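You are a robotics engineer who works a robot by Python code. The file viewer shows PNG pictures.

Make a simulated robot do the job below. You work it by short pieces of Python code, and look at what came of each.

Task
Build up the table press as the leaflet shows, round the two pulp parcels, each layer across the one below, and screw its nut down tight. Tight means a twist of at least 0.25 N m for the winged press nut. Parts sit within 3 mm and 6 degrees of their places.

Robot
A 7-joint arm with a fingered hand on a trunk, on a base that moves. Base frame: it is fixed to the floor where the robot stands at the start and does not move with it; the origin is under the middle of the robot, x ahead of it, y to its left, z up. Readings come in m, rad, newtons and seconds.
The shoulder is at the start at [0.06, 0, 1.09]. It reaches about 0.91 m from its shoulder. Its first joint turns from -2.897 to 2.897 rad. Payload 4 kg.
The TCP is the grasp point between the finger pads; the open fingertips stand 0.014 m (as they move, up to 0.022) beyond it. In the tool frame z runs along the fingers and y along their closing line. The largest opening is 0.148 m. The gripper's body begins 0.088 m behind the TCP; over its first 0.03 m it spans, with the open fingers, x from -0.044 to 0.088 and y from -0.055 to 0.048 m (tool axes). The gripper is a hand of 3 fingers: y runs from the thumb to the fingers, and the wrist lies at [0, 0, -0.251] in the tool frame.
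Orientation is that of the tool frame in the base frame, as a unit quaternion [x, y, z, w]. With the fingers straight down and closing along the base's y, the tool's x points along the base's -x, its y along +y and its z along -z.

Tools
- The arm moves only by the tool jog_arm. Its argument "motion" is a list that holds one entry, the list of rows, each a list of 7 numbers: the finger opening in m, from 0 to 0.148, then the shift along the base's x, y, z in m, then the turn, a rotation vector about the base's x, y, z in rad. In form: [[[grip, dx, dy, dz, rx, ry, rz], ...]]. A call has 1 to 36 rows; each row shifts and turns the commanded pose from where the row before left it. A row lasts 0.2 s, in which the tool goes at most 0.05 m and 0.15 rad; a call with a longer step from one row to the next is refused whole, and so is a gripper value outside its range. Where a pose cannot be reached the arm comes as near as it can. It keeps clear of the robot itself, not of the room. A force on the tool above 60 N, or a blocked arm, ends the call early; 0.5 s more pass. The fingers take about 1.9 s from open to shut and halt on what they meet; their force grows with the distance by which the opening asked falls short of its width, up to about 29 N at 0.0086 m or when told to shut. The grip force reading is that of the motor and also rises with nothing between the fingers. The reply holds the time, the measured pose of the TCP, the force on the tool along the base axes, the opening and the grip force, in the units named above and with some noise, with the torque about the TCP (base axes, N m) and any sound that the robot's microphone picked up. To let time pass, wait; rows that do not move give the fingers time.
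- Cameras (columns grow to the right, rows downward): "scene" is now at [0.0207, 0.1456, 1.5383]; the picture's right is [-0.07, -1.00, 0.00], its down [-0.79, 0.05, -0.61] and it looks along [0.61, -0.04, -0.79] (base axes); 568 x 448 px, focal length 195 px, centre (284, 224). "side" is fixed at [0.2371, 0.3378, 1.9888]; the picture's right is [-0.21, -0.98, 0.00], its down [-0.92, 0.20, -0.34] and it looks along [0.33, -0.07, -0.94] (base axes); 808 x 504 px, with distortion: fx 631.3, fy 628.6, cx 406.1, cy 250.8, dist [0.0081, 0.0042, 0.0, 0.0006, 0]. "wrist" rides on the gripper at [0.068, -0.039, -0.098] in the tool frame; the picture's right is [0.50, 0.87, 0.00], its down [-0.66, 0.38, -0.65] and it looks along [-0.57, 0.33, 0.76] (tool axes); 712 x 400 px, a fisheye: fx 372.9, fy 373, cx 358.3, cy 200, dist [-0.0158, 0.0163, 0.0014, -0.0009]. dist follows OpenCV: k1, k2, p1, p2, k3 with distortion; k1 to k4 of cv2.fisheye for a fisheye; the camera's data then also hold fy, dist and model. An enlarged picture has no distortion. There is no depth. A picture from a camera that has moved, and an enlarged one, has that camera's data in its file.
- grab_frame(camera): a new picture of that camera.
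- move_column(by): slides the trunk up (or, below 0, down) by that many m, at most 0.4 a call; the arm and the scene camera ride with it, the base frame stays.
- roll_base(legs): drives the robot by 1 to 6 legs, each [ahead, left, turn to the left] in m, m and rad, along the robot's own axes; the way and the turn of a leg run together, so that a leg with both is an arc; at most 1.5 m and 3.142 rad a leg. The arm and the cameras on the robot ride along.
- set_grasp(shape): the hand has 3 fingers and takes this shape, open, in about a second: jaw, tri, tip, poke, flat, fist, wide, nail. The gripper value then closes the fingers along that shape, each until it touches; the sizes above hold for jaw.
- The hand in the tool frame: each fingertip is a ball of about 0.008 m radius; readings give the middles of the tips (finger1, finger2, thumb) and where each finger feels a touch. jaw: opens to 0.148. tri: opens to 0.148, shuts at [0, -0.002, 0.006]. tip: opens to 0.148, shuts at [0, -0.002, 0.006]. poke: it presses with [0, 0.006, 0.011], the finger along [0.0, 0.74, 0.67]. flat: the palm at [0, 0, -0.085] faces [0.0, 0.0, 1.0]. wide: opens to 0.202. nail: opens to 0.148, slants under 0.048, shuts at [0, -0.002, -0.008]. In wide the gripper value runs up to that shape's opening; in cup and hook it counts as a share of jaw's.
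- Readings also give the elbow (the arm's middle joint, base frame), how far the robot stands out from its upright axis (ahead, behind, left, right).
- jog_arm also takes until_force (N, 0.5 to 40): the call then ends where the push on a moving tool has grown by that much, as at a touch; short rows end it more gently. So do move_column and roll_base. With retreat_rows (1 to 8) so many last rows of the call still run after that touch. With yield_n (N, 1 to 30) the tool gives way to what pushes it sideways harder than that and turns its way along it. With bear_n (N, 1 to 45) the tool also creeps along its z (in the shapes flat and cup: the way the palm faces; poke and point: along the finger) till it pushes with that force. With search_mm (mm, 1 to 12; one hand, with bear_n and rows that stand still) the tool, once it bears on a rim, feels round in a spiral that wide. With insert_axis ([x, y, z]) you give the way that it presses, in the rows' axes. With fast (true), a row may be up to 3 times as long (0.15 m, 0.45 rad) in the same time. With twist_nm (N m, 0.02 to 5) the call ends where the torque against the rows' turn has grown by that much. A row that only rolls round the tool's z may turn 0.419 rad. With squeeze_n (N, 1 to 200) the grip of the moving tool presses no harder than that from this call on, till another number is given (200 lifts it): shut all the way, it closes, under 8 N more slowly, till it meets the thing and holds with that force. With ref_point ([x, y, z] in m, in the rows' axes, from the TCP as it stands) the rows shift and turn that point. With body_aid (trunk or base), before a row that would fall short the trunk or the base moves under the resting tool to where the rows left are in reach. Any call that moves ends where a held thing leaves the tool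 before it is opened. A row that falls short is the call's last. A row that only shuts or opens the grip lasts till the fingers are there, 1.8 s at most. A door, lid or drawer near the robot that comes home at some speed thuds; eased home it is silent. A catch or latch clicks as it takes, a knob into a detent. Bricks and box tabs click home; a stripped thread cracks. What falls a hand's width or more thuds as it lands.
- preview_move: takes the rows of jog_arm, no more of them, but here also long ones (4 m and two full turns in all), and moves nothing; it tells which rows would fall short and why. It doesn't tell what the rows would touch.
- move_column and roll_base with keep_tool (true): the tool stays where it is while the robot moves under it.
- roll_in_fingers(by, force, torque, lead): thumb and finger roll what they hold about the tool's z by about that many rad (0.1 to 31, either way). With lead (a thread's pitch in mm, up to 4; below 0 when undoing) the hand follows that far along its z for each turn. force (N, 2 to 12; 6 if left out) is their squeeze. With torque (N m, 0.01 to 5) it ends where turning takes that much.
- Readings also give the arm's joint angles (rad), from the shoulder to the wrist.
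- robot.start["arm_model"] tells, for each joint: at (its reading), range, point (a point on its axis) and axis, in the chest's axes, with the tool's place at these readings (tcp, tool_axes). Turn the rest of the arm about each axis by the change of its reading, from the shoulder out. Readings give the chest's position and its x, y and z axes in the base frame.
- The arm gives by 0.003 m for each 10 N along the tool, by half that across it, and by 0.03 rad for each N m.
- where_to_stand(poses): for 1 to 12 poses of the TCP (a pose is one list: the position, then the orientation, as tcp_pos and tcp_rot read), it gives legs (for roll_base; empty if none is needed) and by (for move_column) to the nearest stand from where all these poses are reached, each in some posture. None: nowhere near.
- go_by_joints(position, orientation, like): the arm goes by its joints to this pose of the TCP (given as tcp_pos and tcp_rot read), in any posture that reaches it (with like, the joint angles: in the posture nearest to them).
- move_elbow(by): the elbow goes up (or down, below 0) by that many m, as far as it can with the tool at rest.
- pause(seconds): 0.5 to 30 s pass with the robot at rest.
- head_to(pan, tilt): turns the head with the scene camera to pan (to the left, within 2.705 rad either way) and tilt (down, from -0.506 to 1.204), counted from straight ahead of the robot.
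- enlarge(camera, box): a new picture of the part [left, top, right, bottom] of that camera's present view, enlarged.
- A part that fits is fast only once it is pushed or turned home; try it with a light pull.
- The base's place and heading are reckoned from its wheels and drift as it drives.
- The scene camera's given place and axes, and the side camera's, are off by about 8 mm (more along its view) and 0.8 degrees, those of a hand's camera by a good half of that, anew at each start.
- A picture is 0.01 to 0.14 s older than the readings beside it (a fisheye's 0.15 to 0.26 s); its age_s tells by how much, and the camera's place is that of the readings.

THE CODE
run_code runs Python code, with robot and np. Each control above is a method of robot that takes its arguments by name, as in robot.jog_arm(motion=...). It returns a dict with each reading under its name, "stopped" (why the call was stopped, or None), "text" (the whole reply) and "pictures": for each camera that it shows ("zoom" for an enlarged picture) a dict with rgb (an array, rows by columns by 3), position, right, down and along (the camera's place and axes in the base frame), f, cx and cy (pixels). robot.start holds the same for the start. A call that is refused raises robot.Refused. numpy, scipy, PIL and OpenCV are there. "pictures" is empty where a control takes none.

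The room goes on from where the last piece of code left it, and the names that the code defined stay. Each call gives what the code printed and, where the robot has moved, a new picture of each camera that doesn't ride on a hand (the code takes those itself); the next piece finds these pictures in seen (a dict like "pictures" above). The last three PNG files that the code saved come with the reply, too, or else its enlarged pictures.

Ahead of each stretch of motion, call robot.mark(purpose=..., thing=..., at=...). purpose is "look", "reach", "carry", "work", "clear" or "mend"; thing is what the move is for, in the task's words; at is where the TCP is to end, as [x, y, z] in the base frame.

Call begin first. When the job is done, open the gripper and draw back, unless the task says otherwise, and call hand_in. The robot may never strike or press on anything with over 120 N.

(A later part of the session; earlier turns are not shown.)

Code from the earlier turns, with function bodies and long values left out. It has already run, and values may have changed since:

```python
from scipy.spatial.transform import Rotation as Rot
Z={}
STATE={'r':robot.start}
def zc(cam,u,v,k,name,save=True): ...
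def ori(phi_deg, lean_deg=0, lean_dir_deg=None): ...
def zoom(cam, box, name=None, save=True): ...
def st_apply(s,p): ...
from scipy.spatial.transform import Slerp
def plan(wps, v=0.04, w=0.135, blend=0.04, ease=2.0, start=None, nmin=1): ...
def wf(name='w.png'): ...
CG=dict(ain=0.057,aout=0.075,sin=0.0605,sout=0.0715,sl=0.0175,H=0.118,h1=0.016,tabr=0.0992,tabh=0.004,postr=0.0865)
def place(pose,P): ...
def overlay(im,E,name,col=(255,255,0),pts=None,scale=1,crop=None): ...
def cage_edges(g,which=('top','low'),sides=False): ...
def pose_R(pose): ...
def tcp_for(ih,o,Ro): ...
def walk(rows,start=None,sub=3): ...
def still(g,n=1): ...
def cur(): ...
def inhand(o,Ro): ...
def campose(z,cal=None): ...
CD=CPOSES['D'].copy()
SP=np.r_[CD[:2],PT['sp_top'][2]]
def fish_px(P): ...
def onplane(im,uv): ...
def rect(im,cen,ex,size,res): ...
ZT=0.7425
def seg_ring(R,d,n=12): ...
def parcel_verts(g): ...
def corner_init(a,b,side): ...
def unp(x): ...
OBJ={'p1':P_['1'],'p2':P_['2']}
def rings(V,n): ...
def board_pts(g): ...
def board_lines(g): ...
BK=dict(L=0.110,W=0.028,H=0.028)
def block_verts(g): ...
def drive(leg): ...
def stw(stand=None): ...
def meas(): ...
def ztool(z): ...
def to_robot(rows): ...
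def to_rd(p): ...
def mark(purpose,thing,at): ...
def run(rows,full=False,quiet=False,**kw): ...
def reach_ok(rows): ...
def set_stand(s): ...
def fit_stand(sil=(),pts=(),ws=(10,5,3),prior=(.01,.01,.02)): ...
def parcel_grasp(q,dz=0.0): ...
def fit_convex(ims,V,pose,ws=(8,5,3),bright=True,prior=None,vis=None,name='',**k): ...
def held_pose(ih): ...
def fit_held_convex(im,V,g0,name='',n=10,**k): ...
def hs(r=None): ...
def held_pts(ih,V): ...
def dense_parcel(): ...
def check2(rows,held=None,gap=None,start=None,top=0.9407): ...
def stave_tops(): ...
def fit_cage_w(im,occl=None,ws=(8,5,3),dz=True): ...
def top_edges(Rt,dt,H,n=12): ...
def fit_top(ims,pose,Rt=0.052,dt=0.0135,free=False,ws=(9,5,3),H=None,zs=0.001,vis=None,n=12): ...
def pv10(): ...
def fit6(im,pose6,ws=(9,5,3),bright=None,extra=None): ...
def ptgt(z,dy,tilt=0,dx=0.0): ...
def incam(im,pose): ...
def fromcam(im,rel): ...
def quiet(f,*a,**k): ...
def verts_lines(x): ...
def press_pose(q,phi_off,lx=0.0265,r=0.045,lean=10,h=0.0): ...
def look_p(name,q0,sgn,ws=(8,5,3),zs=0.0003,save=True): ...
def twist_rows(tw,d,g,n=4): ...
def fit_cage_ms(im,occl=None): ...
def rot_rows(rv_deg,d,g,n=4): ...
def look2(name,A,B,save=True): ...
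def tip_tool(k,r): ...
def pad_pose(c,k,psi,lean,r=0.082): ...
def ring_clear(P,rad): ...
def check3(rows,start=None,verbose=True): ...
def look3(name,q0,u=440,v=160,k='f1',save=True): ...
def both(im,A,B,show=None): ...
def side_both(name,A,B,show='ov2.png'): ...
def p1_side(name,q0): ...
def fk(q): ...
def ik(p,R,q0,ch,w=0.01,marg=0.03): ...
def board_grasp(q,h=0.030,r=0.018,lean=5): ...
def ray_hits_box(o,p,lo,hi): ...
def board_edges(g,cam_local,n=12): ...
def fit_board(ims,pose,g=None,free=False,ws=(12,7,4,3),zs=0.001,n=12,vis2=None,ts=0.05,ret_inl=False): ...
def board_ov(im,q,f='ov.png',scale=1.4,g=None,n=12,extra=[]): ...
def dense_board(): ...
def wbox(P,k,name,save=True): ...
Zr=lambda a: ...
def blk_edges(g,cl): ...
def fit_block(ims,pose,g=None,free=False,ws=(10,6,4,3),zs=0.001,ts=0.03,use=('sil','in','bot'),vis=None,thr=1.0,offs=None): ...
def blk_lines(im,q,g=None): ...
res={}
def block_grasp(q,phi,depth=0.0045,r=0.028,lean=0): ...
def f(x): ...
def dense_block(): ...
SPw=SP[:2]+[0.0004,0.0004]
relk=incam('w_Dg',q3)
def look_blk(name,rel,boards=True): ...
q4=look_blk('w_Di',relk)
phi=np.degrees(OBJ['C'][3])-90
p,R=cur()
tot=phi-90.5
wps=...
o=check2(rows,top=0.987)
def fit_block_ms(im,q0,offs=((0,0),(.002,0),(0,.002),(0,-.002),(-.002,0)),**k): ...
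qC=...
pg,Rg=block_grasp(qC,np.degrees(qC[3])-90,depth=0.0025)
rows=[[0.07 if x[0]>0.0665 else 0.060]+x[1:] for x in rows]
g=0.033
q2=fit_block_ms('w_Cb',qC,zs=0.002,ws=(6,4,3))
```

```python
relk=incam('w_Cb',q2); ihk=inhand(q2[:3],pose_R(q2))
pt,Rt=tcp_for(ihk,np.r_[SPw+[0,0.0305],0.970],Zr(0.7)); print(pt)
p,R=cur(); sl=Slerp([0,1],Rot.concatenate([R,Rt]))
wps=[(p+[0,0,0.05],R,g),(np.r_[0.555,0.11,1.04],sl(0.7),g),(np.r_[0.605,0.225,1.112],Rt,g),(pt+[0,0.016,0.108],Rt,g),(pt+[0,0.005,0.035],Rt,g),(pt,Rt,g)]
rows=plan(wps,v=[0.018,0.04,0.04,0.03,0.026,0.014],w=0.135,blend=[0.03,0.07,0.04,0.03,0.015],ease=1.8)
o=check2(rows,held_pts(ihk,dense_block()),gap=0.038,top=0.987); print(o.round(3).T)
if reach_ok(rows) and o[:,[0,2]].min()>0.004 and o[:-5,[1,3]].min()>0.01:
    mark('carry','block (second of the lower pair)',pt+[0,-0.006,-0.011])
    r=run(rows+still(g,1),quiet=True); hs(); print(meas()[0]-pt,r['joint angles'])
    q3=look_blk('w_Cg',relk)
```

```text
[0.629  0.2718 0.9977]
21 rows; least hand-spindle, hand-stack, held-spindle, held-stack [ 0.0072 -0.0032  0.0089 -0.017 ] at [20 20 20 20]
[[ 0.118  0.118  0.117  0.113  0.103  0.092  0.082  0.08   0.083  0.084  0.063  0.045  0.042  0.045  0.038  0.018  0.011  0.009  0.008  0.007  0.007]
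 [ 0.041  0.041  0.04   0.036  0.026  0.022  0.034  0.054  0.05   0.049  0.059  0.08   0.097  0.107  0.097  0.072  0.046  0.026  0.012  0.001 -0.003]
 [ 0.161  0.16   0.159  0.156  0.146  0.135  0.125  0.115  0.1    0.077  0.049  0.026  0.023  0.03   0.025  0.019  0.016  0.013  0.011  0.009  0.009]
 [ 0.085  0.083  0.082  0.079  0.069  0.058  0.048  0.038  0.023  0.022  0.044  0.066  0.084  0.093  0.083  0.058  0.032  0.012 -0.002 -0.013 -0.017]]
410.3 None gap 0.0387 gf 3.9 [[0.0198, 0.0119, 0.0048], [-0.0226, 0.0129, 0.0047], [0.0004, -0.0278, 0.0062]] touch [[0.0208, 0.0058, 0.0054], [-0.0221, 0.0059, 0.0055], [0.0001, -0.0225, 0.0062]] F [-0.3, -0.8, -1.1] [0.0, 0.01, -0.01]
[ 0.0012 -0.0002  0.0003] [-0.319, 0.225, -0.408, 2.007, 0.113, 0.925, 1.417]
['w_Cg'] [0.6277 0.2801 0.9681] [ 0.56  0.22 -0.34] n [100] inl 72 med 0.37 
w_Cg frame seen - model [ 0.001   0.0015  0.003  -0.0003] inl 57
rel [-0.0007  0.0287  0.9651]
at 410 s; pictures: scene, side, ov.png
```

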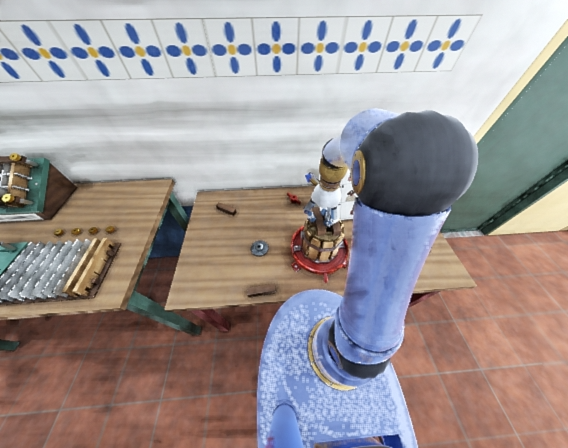

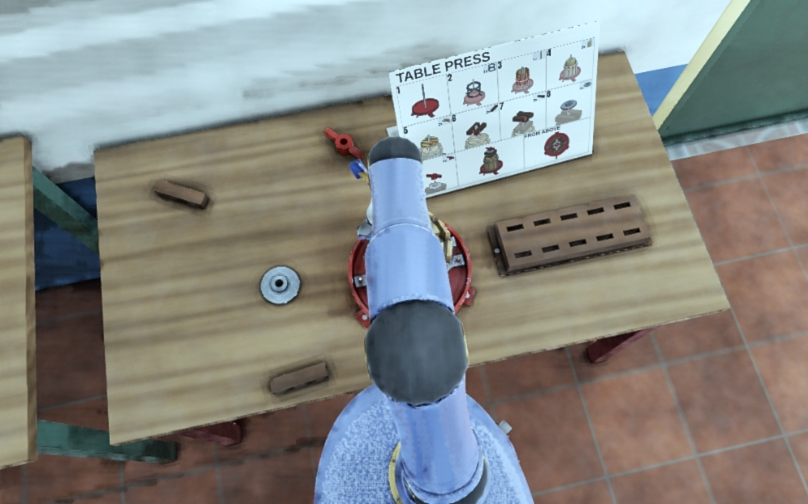

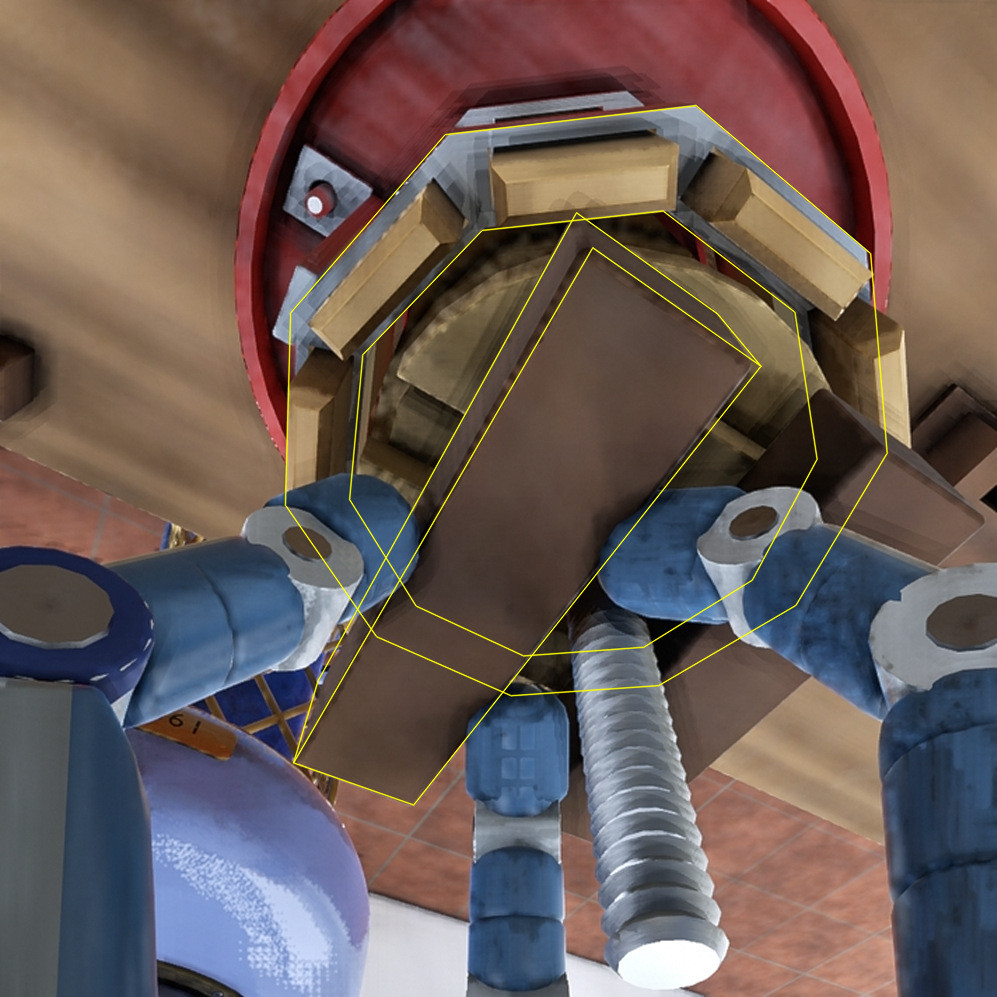

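```python
def look_blk(name,rel,ms=True):
    zc('wrist',356,130,1.7,name,save=False); g0=fromcam(name,rel); ax=pose_R(g0).apply([1,0,0])
    c=[quiet(fit_block,[name],g0+np.r_[a*ax+[0,0,dz],0,0,0],zs=0.002,ws=(5,3,2.5),ts=0.02) for a in (0,-0.001,0.001) for dz in (0,-0.0015,0.0015)]
    q,_,inl=max(c,key=lambda a:a[2]); cg=fit_cage_ms(name); d=(cg-CD)[:3]
    overlay(name,blk_lines(name,q)+list(place(cg,cage_edges(CG)))[:20],'ov.png',scale=1.4); rel_=q[:3]-d-np.r_[SP[:2],0]
    print(name,'inl',inl,'rel',rel_,'angles',np.degrees(q[3:]).round(2)); return q,rel_
q3,rel_=look_blk('w_Cg2',relk); relk=incam('w_Cg2',q3)
mv=np.array([0.0,0.0244])-rel_[:2]; print(mv)
p,R=cur()
rows=plan([(p+np.r_[mv*0.95,-0.003],R,g),(p+np.r_[mv,-0.008],R,g)],v=[0.003,0.002],blend=0.0015,ease=1.2); print(len(rows))
if np.abs(mv).max()<0.007:
    r=run(rows+still(g,2),quiet=True); hs(); print(meas()[0])
    q4,rel_=look_blk('w_Ch',relk)
```

```text
w_Cg2 frame seen - model [ 0.001   0.0015  0.003  -0.0003] inl 57
w_Cg2 inl 101 rel [-0.0006  0.0284  0.9653] angles [ 1.3  -1.81 -0.51]
[ 0.0006 -0.004 ]
6
411.9 None gap 0.0387 gf 3.1 [[0.0198, 0.0119, 0.0048], [-0.0226, 0.0129, 0.0047], [0.0004, -0.0278, 0.0062]] touch [[0.0203, 0.0062, 0.0051], [-0.0218, 0.0058, 0.0046], [0.0, -0.0221, 0.0059]] F [-0.48, 0.05, -0.39] [0.0, -0.02, -0.01]
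[0.6303 0.268  0.9905]
w_Ch frame seen - model [0.0016 0.0009 0.0012 0.0001] inl 56
w_Ch inl 102 rel [-0.0003  0.0248  0.9602] angles [ 1.34 -1.58 -0.24]
at 412 s; pictures: scene, side, ov.png
```

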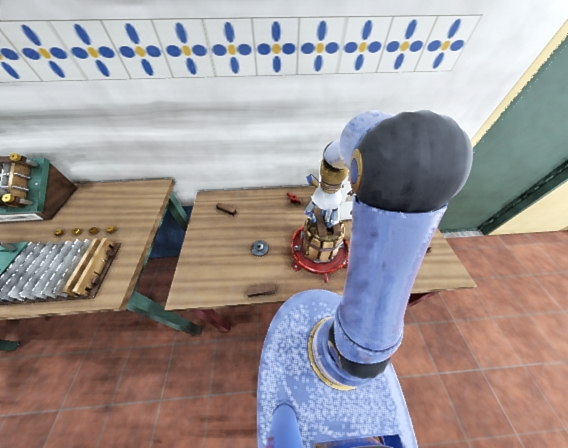

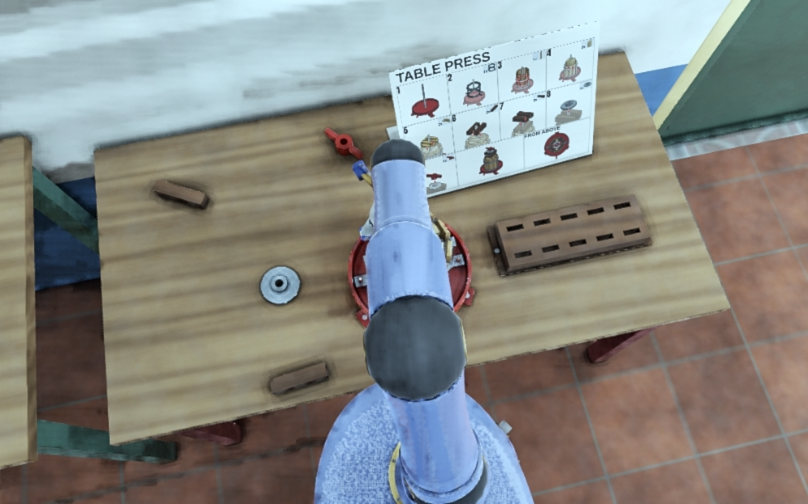

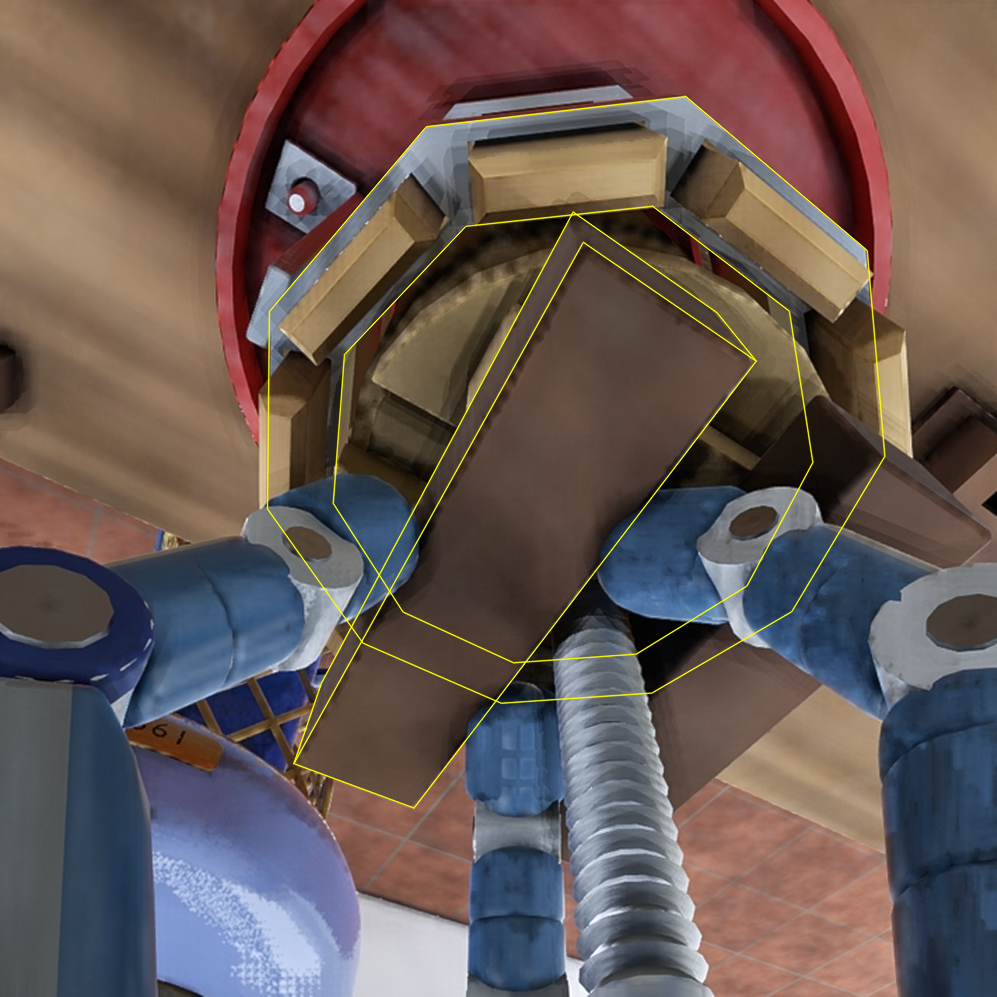

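```python
L2=q4.copy(); OBJ['B']=res['B'][0]
phi=np.degrees(OBJ['B'][3])-270
pg,Rg=block_grasp(OBJ['B'],phi,depth=0.004); print(pg,phi)
p,R=cur(); tot=phi+89.5
wps=[(p+[0,0,0.03],R,0.048),(p+[-0.003,0.055,0.034],R,0.048),(np.r_[0.545,0.43,0.985],Zr(tot*0.45)*R,0.07),(pg+[0.01,-0.005,0.11],Zr(tot*0.9)*R,0.07),(pg+[0,0,0.042],Rg,0.07)]
STATE['grip']=0.048
rows=plan(wps,v=[0.012,0.022,0.038,0.042,0.028],w=0.13,blend=[0.008,0.025,0.05,0.04],ease=1.5); STATE['grip']=g
rows=[[0.048 if x[0]<0.052 else 0.07]+x[1:] for x in rows]
o=check2(rows,top=0.987); print(o[:14,:2].round(3).T)
print(robot.preview_move(motion=[to_robot(rows+[[0.06,0,0,-0.044,0,0,0]])])['text'])
ch=np.array(STATE['r']['chest position']); q=np.array(STATE['r']['joint angles'])
for pp_,RR,_ in list(walk(rows+[[0.06,0,0,-0.044,0,0,0]],sub=1))[::3]+[(pg,Rg,0)]:
    q,e=ik(np.array(to_rd(pp_)),RR,q,ch); print(q.round(2),round(e,4),'elbow',(fk(q)[2][3]+ch).round(3))
```

```text
[0.4633 0.5031 0.7702] -174.46531359896218
19 rows; least hand-spindle, hand-stack, held-spindle, held-stack [ 0.009  -0.0093  9.      9.    ] at [0 0 0 0]
[[ 0.009  0.009  0.009  0.011  0.024  0.04   0.047  0.053  0.067  0.086  0.108  0.131  0.149  0.157]
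 [-0.009 -0.003  0.008  0.018  0.021  0.019  0.013  0.007  0.01   0.025  0.04   0.058  0.077  0.092]]
every row is in reach
fingertips at the last pose, as now bent (base frame): [[0.451, 0.479, 0.763], [0.446, 0.521, 0.763], [0.489, 0.503, 0.762]]
[-0.31  0.24 -0.41  2.01  0.12  0.91  1.4 ] 0.0 elbow [0.35  0.305 1.412]
[-0.35  0.19 -0.4   1.97  0.09  0.99  1.48] 0.0 elbow [0.334 0.306 1.417]
[-0.49  0.14 -0.34  2.05  0.06  0.95  1.87] 0.0 elbow [0.318 0.314 1.421]
[-0.65  0.11 -0.29  2.19  0.04  0.85  2.49] 0.0001 elbow [0.301 0.32  1.424]
[-1.02  0.18 -0.48  2.31  0.13  0.67  2.97] 0.0002 elbow [0.303 0.356 1.418]
[-1.51  0.47 -0.88  2.38  0.71  0.57  2.97] 0.0001 elbow [0.277 0.458 1.382]
[-1.36  0.62 -0.65  2.39  1.02  0.42  2.87] 0.0001 elbow [0.308 0.495 1.35 ]
[-1.2   0.72 -0.47  2.37  1.24  0.32  2.66] 0.0001 elbow [0.343 0.51  1.324]
at 412 s; pictures: scene, side
```

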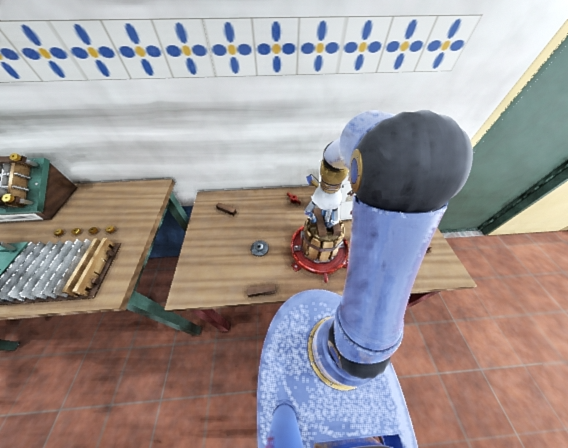

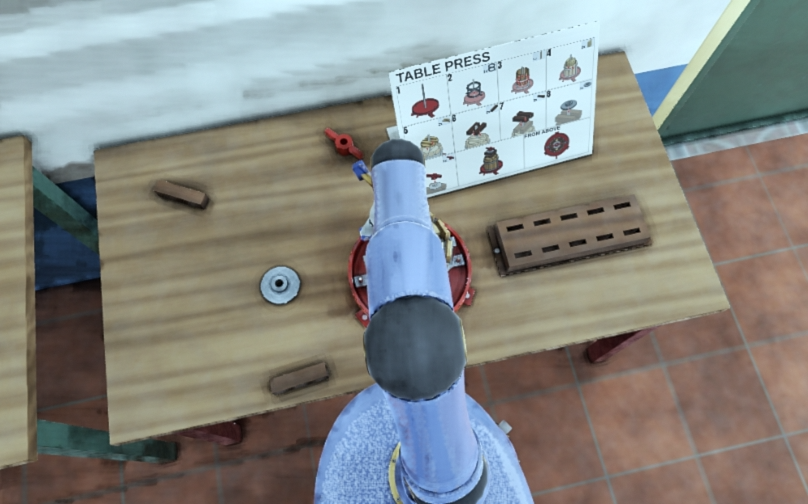

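```python
r=run([[g,0,0,-0.0008,0,0,0]],quiet=True)
mark('clear','block (second of the lower pair)',p+[0,0.06,0.035])
r=run(still(0.048,1),quiet=True); hs()
p,R=cur()
wps=[(p+[0,0,0.03],R,0.048),(p+[-0.003,0.055,0.036],R,0.048),(np.r_[0.545,0.43,0.99],Zr(tot*0.45)*R,0.07),(pg+[0.01,-0.005,0.11],Zr(tot*0.9)*R,0.07),(pg+[0,0,0.042],Rg,0.07)]
rows=plan(wps,v=[0.012,0.022,0.038,0.042,0.028],w=0.13,blend=[0.008,0.025,0.05,0.04],ease=1.5)
rows=[[0.048 if x[0]<0.052 else 0.07]+x[1:] for x in rows]
mark('reach','block (first of the upper pair)',pg)
r=run(rows+still(0.07,1),quiet=True); hs(); print(meas()[0]-pg,r['joint angles'])
zc('wrist',356,130,1.9,'w_B',save=False)
qB=fit_block_ms('w_B',OBJ['B'],zs=0.002,ws=(9,5,3)); overlay('w_B',blk_lines('w_B',qB),'ov.png',scale=1.4)
zc('side',411,240,7,'s_L2',save=False); ds=np.array([0.0004,0.0014,0,0]); G28=dict(L=.11,W=.028,H=.0275); LL=[]
for yy,a in ((-0.0266,0.8),(0.0248,1.2)):
    qa,ga,_=fit_block(['s_L2'],np.r_[SP[:2]+[-0.0004,yy],0.9587,np.radians(a)]+ds,G28,zs=0.0003,ws=(6,4,3)); print(qa[:2]-ds[:2]-SP[:2]); LL+=blk_lines('s_L2',qa,ga)
overlay('s_L2',LL,'ov2.png',scale=1.4); wf()
```

```text
413.6 None gap 0.0456 gf 0.0 [[0.0266, 0.0171, 0.0063], [-0.0264, 0.0159, 0.0062], [0.0004, -0.0312, 0.0057]] touch None F [-0.01, -0.12, 0.14] [-0.03, -0.01, 0.0]
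418.0 None gap 0.0691 gf 0.0 [[0.0368, 0.0217, 0.0062], [-0.0369, 0.0213, 0.0056], [-0.0009, -0.0426, 0.0059]] touch None F [0.8, 0.1, 0.3] [0.02, 0.02, -0.01]
[0.0004 0.0006 0.04  ] [-1.443, 0.663, -0.74, 2.393, 1.119, 0.478, 2.798]
w_B [0.4687 0.5042 0.741 ] [95.72] inl 125 [120, 121, 89, 89, 122, 125, 121, 121, 121, 121]
['s_L2'] [0.6283 0.2245 0.9587] [0.94] n [103] inl 64 med 0.41 
[ 0.0004 -0.0268]
['s_L2'] [0.6276 0.2769 0.9587] [1.24] n [132] inl 110 med 0.16 
[-0.0003  0.0256]
at 418 s; pictures: scene, side, ov.png, ov2.png, w.png
```

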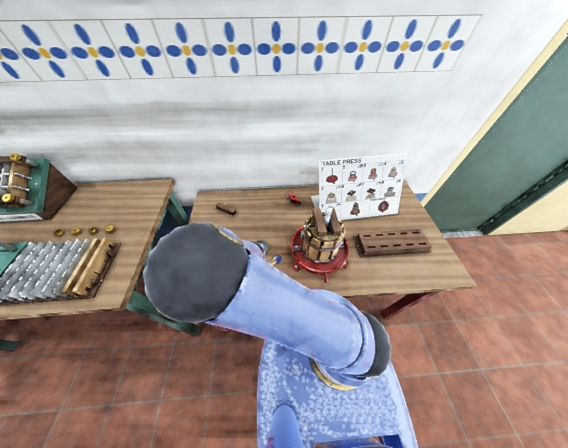

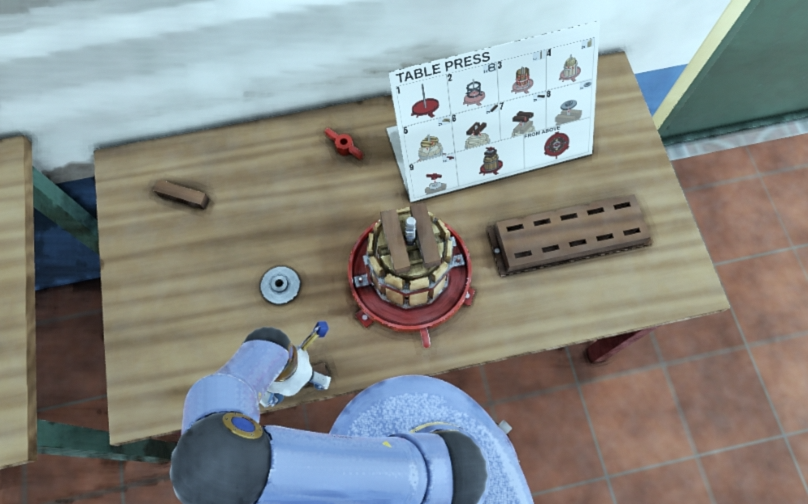

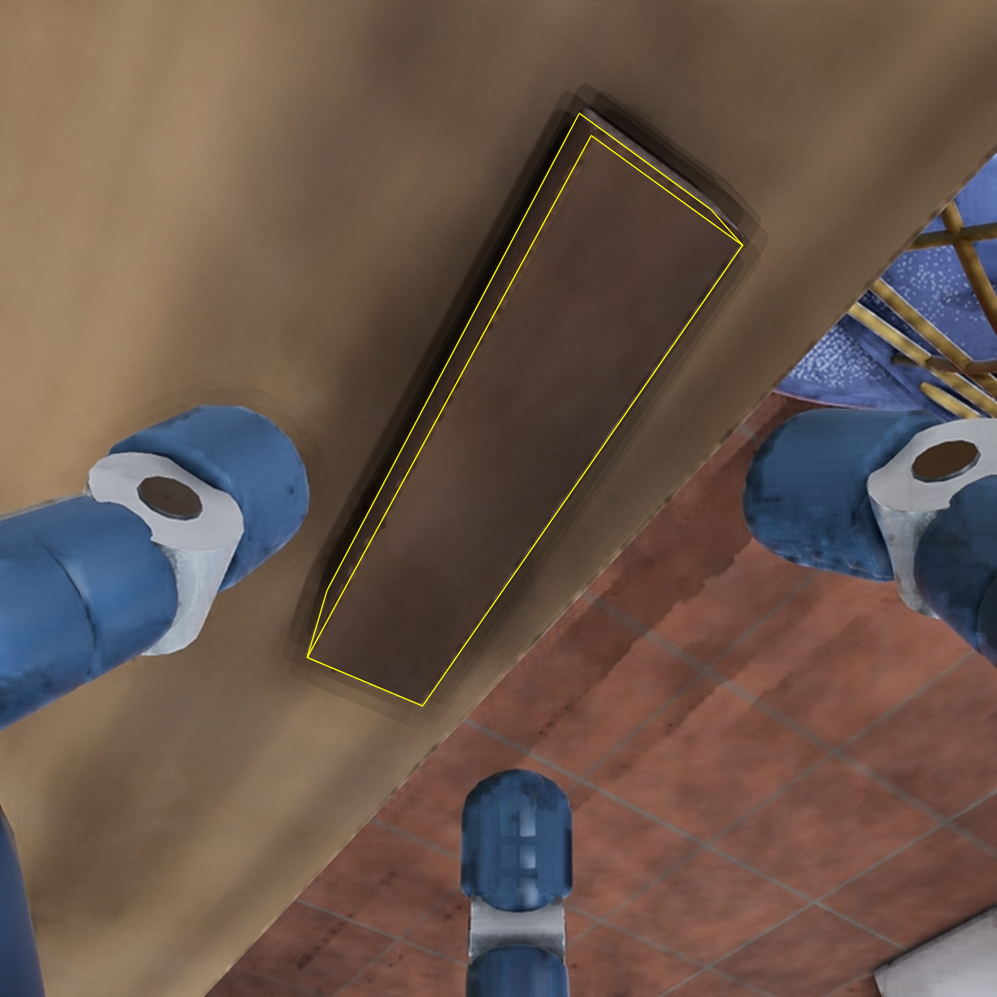

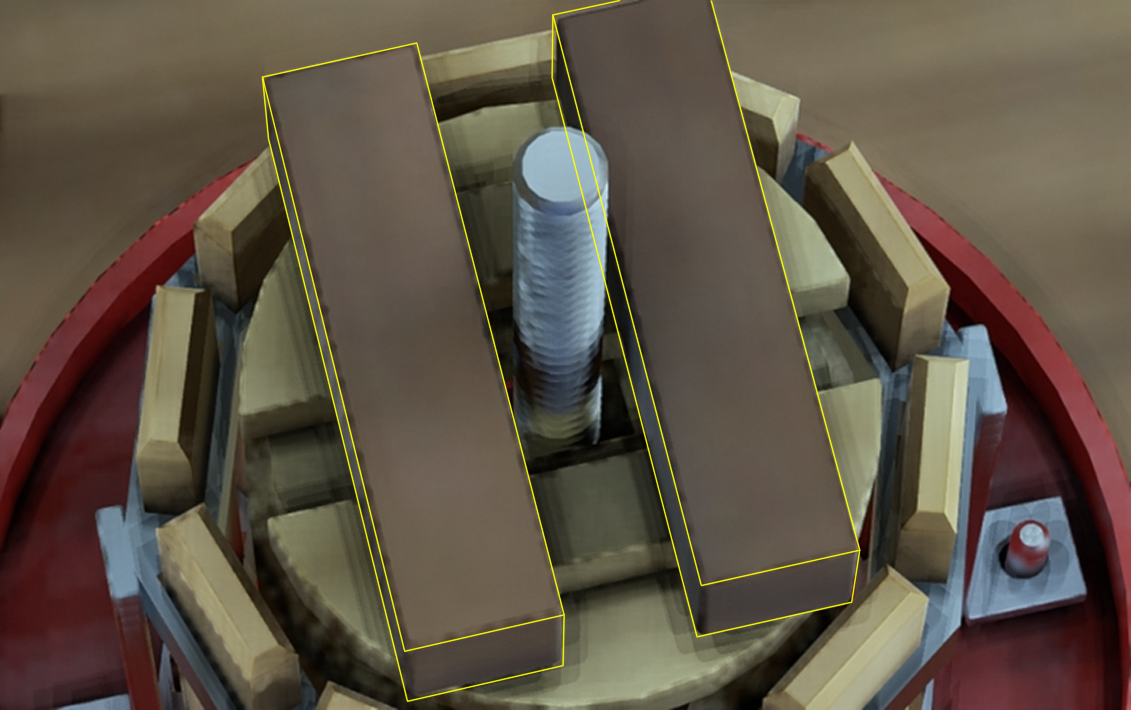

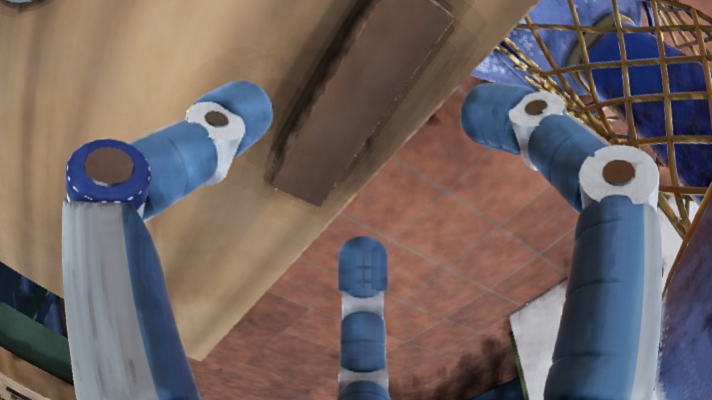

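```python
zoom('wrist',[470,0,712,242],'w_skirt2',False)
pg,Rg=block_grasp(np.r_[qB[:2]+[0.0004,-0.0005],0.7422,qB[3]],np.degrees(qB[3])-270,depth=0.004); print(pg)
rows=plan([(pg+[0,0,0.012],Rg,0.07),(pg,Rg,0.058)],v=[0.014,0.006],blend=0.005,ease=1.5)
rows=[[0.07 if x[0]>0.0665 else 0.060]+x[1:] for x in rows]
r=run(rows,quiet=True); hs(); print(meas()[0]-pg)
g=0.033
r=run(still(g,4),quiet=True,squeeze_n=3.5); hs(); print(meas()[0]-pg)
zc('wrist',356,130,1.7,'w_Bb',save=False)
q2=fit_block_ms('w_Bb',qB+[0,0,0.001,0],zs=0.002,ws=(6,4,3)); overlay('w_Bb',blk_lines('w_Bb',q2),'ov.png',scale=1.4); print(inhand(q2[:3],pose_R(q2))[0])
```

```text
[0.4621 0.503  0.7699]
419.6 None gap 0.0604 gf 0.0 [[0.0334, 0.019, 0.0065], [-0.0326, 0.0194, 0.0056], [-0.0005, -0.0383, 0.0065]] touch None F [-0.5, -0.1, 0.2] [-0.01, 0.0, 0.01]
[-0.0003 -0.0006  0.    ]
421.0 None gap 0.0399 gf 3.1 [[0.0213, 0.0126, 0.0049], [-0.021, 0.0138, 0.0053], [-0.0001, -0.027, 0.0059]] touch [[0.0209, 0.0066, 0.0052], [-0.0217, 0.0073, 0.0054], [0.0007, -0.0214, 0.0062]] F [0.16, -0.06, -0.03] [0.05, 0.0, 0.01]
[-0.0002 -0.0007  0.0002]
w_Bb [0.4689 0.5033 0.7428] [95.54] inl 88 [88, 86, 69, 86, 73, 59, 67, 67, 61, 47]
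[-0.0004 -0.007   0.0273]
at 421 s; pictures: scene, side, ov.png
```

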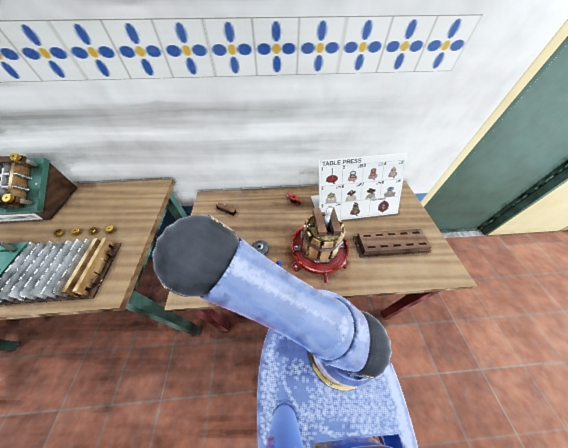

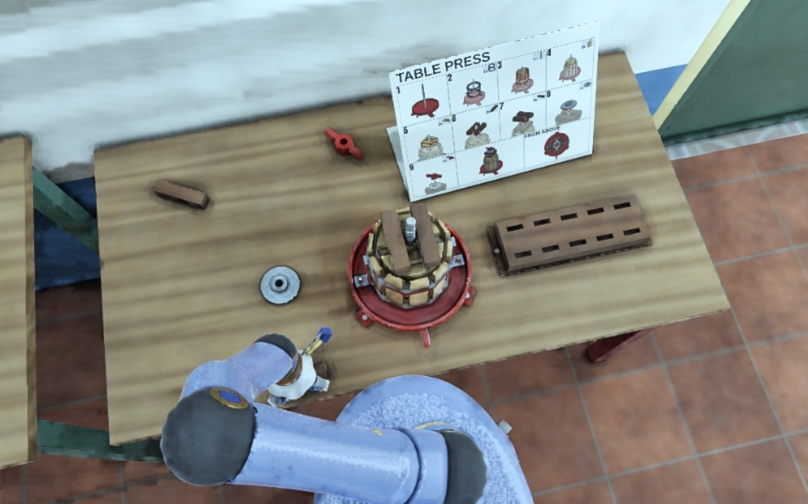

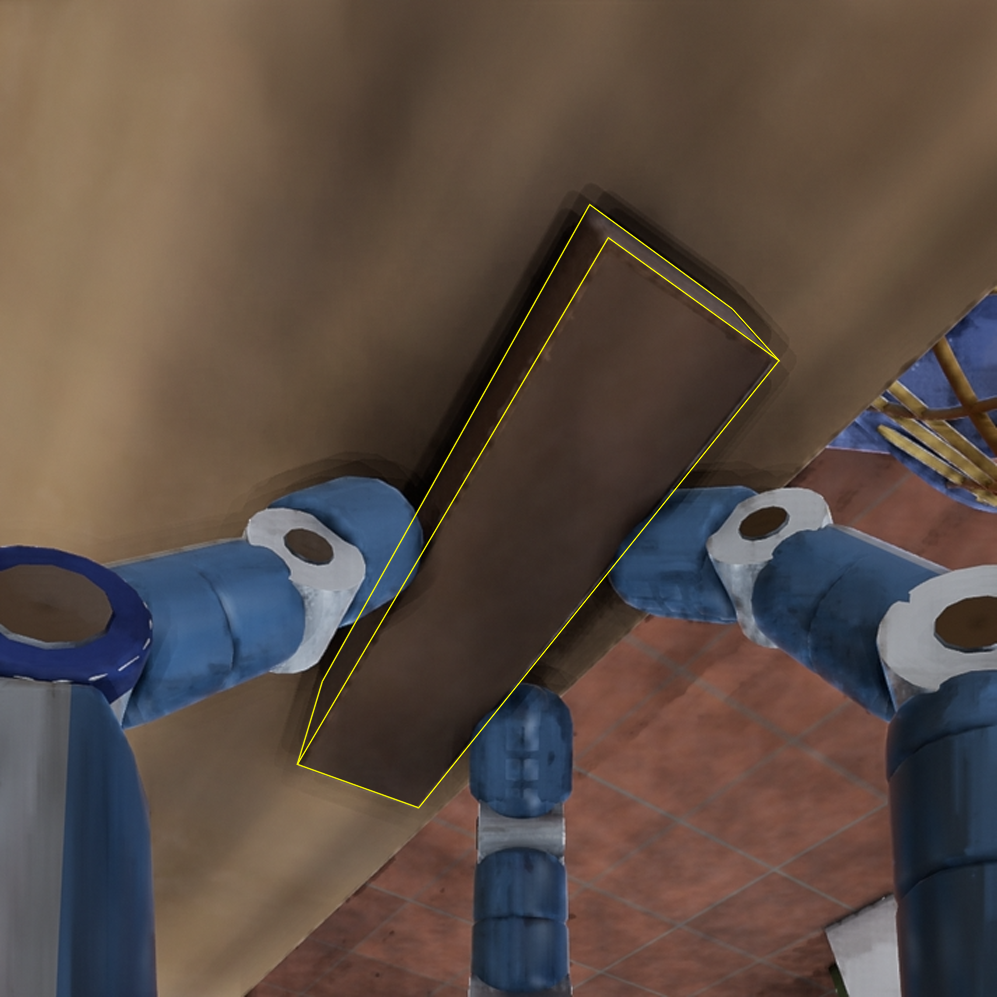

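```python
relk=incam('w_Bb',q2); ihk=inhand(q2[:3],pose_R(q2))
SPw=SP[:2]+[0.0008,0.0006]
pt,Rt=tcp_for(ihk,np.r_[SPw+[0.031,0],0.999],Zr(90.7)); print(pt)
p,R=cur(); sl=Slerp([0,1],Rot.concatenate([R,Rt]))
wps=[(p+[0,0,0.05],R,g),(np.r_[0.56,0.46,0.97],sl(0.6),g),(pt+[0.038,0.11,0.016],Rt,g),(pt+[0.036,0,0.006],Rt,g),(pt,Rt,g)]
rows=plan(wps,v=[0.018,0.04,0.04,0.028,0.013],w=0.135,blend=[0.03,0.07,0.04,0.018],ease=1.8)
o=check2(rows,held_pts(ihk,dense_block()),gap=0.038,top=0.987); print(o.round(3).T)
if reach_ok(rows) and o.min()>0.004:
    mark('carry','block (first of the upper pair)',pt+[-0.006,0,-0.011])
    r=run(rows+still(g,2),quiet=True); hs(); print(meas()[0]-pt,r['joint angles'])
    q3,rel_=look_blk('w_Bg',relk)
```

```text
[0.6521 0.25   1.0263]
20 rows; least hand-spindle, hand-stack, held-spindle, held-stack [0.0097 0.0255 0.0098 0.006 ] at [19 19 19 11]
[[0.194 0.194 0.193 0.186 0.169 0.152 0.135 0.117 0.102 0.093 0.086 0.067 0.051 0.035 0.024 0.023 0.027 0.018 0.011 0.01 ]
 [0.117 0.117 0.116 0.109 0.092 0.076 0.071 0.072 0.073 0.052 0.038 0.034 0.034 0.038 0.036 0.033 0.03  0.028 0.026 0.026]
 [0.237 0.236 0.235 0.228 0.211 0.193 0.175 0.155 0.132 0.11  0.087 0.072 0.06  0.05  0.047 0.046 0.036 0.024 0.013 0.01 ]
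 [0.16  0.159 0.158 0.151 0.134 0.116 0.098 0.078 0.055 0.033 0.01  0.006 0.018 0.024 0.022 0.02  0.016 0.014 0.013 0.012]]
425.7 None gap 0.0387 gf 3.1 [[0.0217, 0.0128, 0.0046], [-0.0228, 0.0131, 0.0053], [0.0, -0.0284, 0.0066]] touch [[0.0218, 0.0057, 0.0053], [-0.0219, 0.0057, 0.0053], [0.0002, -0.0217, 0.0064]] F [-0.01, 0.43, -0.91] [-0.05, 0.01, -0.03]
[-0.0005 -0.0004 -0.0002] [-0.927, 0.625, -1.384, 1.873, 0.66, 1.218, 2.447]
w_Bg frame seen - model [ 0.0011  0.0008  0.0001 -0.0004] inl 51
w_Bg inl 99 rel [ 0.0309 -0.0012  0.9966] angles [91.11 -0.03 -1.03]
at 426 s; pictures: scene, side, ov.png
```

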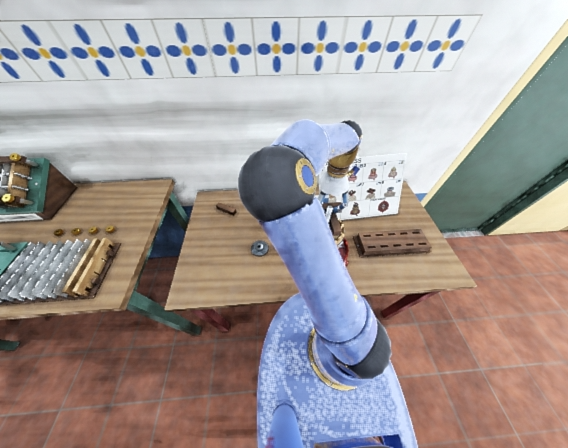

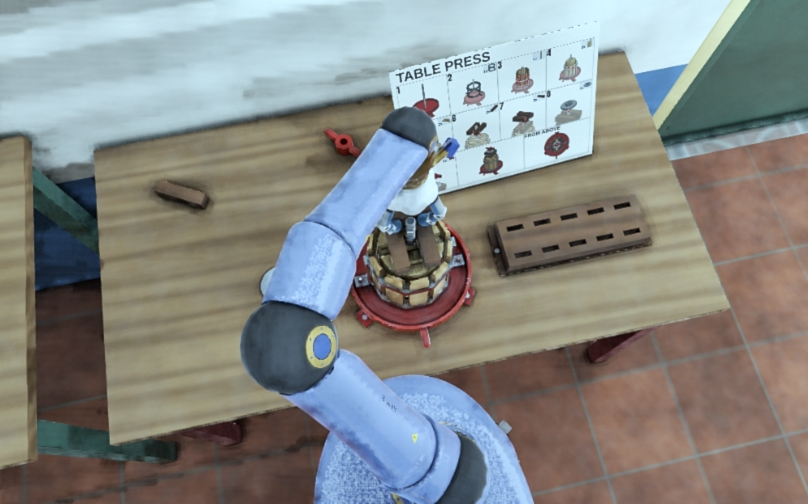

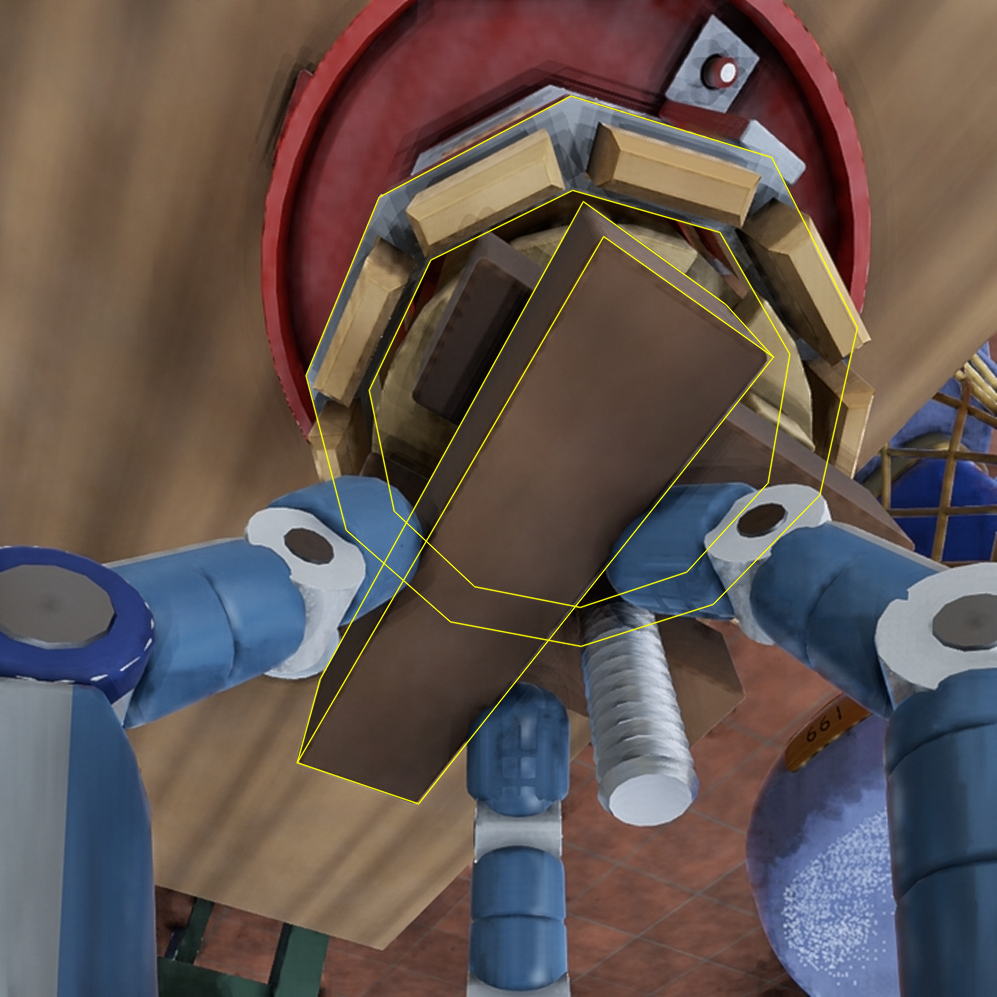

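```python
relk=incam('w_Bg',q3)
mv=np.array([0.0246,-0.0006])-rel_[:2]; dz=0.9880-rel_[2]; print(mv,dz)
p,R=cur(); R2=Zr(-0.3)*R
rows=plan([(p+np.r_[mv*0.95,-0.003],R2,g),(p+np.r_[mv,dz],R2,g)],v=[0.003,0.002],blend=0.0015,ease=1.2); print(len(rows))
r=run(rows+still(g,2),quiet=True); hs(); print(meas()[0])
q4,rel_=look_blk('w_Bh',relk)
```

```text
[-0.0063  0.0006] -0.008567146618409516
7
427.6 None gap 0.0401 gf 3.6 [[0.0223, 0.0117, 0.0054], [-0.0228, 0.0131, 0.0053], [0.0, -0.0284, 0.0066]] touch [[0.022, 0.006, 0.0057], [-0.023, 0.0061, 0.0051], [0.0, -0.0211, 0.0054]] F [-0.16, -0.03, -0.99] [0.0, -0.04, -0.01]
[0.6469 0.2493 1.0188]
w_Bh frame seen - model [ 0.0015  0.0002 -0.0003 -0.0005] inl 52
w_Bh inl 99 rel [ 0.0253 -0.0005  0.9903] angles [90.98 -0.35  0.32]
at 428 s; pictures: scene, side, ov.png
```

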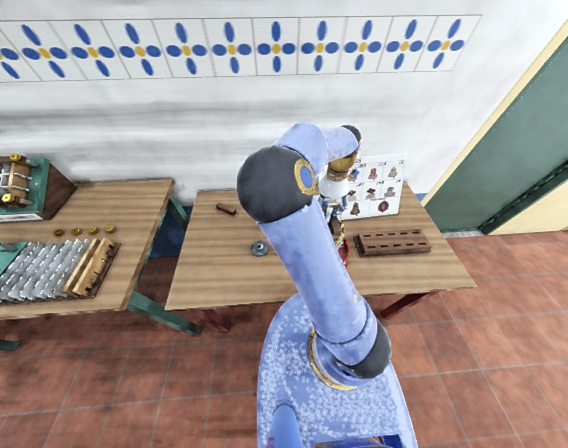

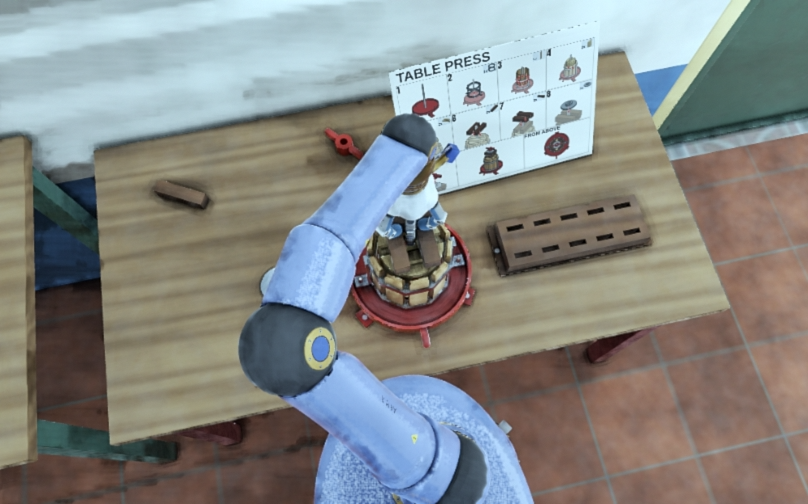

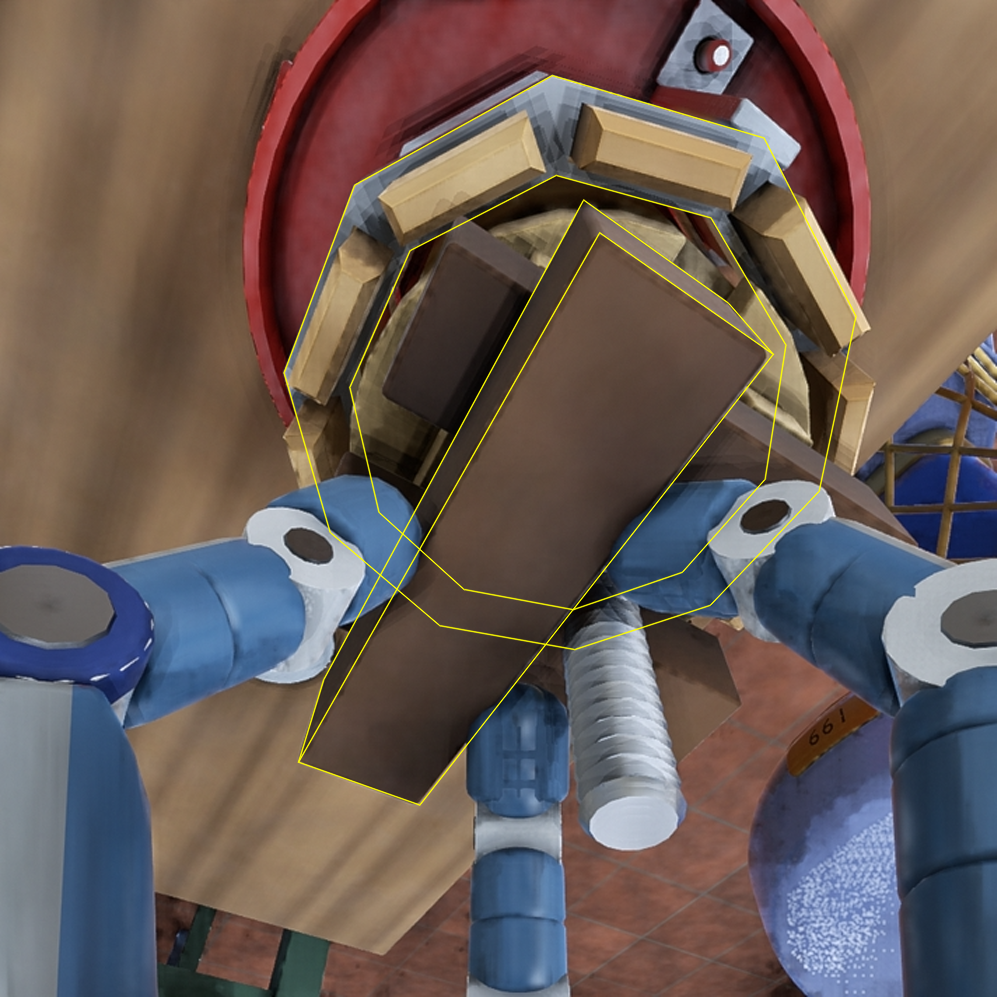

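```python
def ray(im,uv):
    z=Z[im]; R,t=campose(z); d=R@np.array([(uv[0]-z['cx'])/z['f'],(uv[1]-z['cy'])/z['f'],1]); return t,d/np.linalg.norm(d)
def closest(im,uv,ax):
    t,d=ray(im,uv); s=-((t[:2]-ax)@d[:2])/(d[:2]@d[:2]); p=t+s*d; return np.linalg.norm(p[:2]-ax).round(3),p[2].round(3)
ax=st_apply(stw()[0],np.array([0.1798,0.2839,0]))[:2]; print(ax)
print('front side',[closest('w_skirt',uv,ax) for uv in [(112,372),(143,470),(160,540),(172,615),(183,700)]])
print('back side',[closest('w_skirt',uv,ax) for uv in [(322,240),(357,335),(392,420),(432,500),(472,590),(486,680)]])
overlay('w_skirt',[np.array([[ax[0]+rr*np.cos(a),ax[1]+rr*np.sin(a),z] for a in np.linspace(0,6.3,40)]) for rr,z in ((0.14,0.72),(0.17,0.5))]+[np.array([[0.423,y,ZT] for y in np.linspace(-0.2,0.6,20)])],'ov.png',scale=1.4)
overlay('w_skirt2',[np.array([[ax[0]+rr*np.cos(a),ax[1]+rr*np.sin(a),z] for a in np.linspace(0,6.3,40)]) for rr,z in ((0.14,0.72),)]+[np.array([[0.423,y,ZT] for y in np.linspace(-0.2,0.6,20)])],'ov2.png',scale=1.4)
def pose7(p,R): return [*to_rd(p),*(stw()[1].inv()*R).as_quat().tolist()]
pA,RA=block_grasp(OBJ['A'],-30,depth=0.003)
print(robot.where_to_stand(poses=[pose7(pA,RA),pose7([0.9607,0.3261,0.77],ori(-51)),pose7([0.627,0.25,1.06],ori(0)),pose7([0.669,0.513,0.765],ori(0))])['text'])
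```

```text
[0.1823 0.2865]
front side [(np.float64(0.029), np.float64(0.468)), (np.float64(0.012), np.float64(0.585)), (np.float64(0.007), np.float64(0.654)), (np.float64(0.008), np.float64(0.718)), (np.float64(0.01), np.float64(0.78))]
back side [(np.float64(0.242), np.float64(0.395)), (np.float64(0.234), np.float64(0.517)), (np.float64(0.231), np.float64(0.608)), (np.float64(0.234), np.float64(0.681)), (np.float64(0.233), np.float64(0.749)), (np.float64(0.216), np.float64(0.803))]
legs: [[0.15, 0.15, 0.0]]
by: 0.0
at 428 s; pictures: scene, side, ov.png, ov2.png
```

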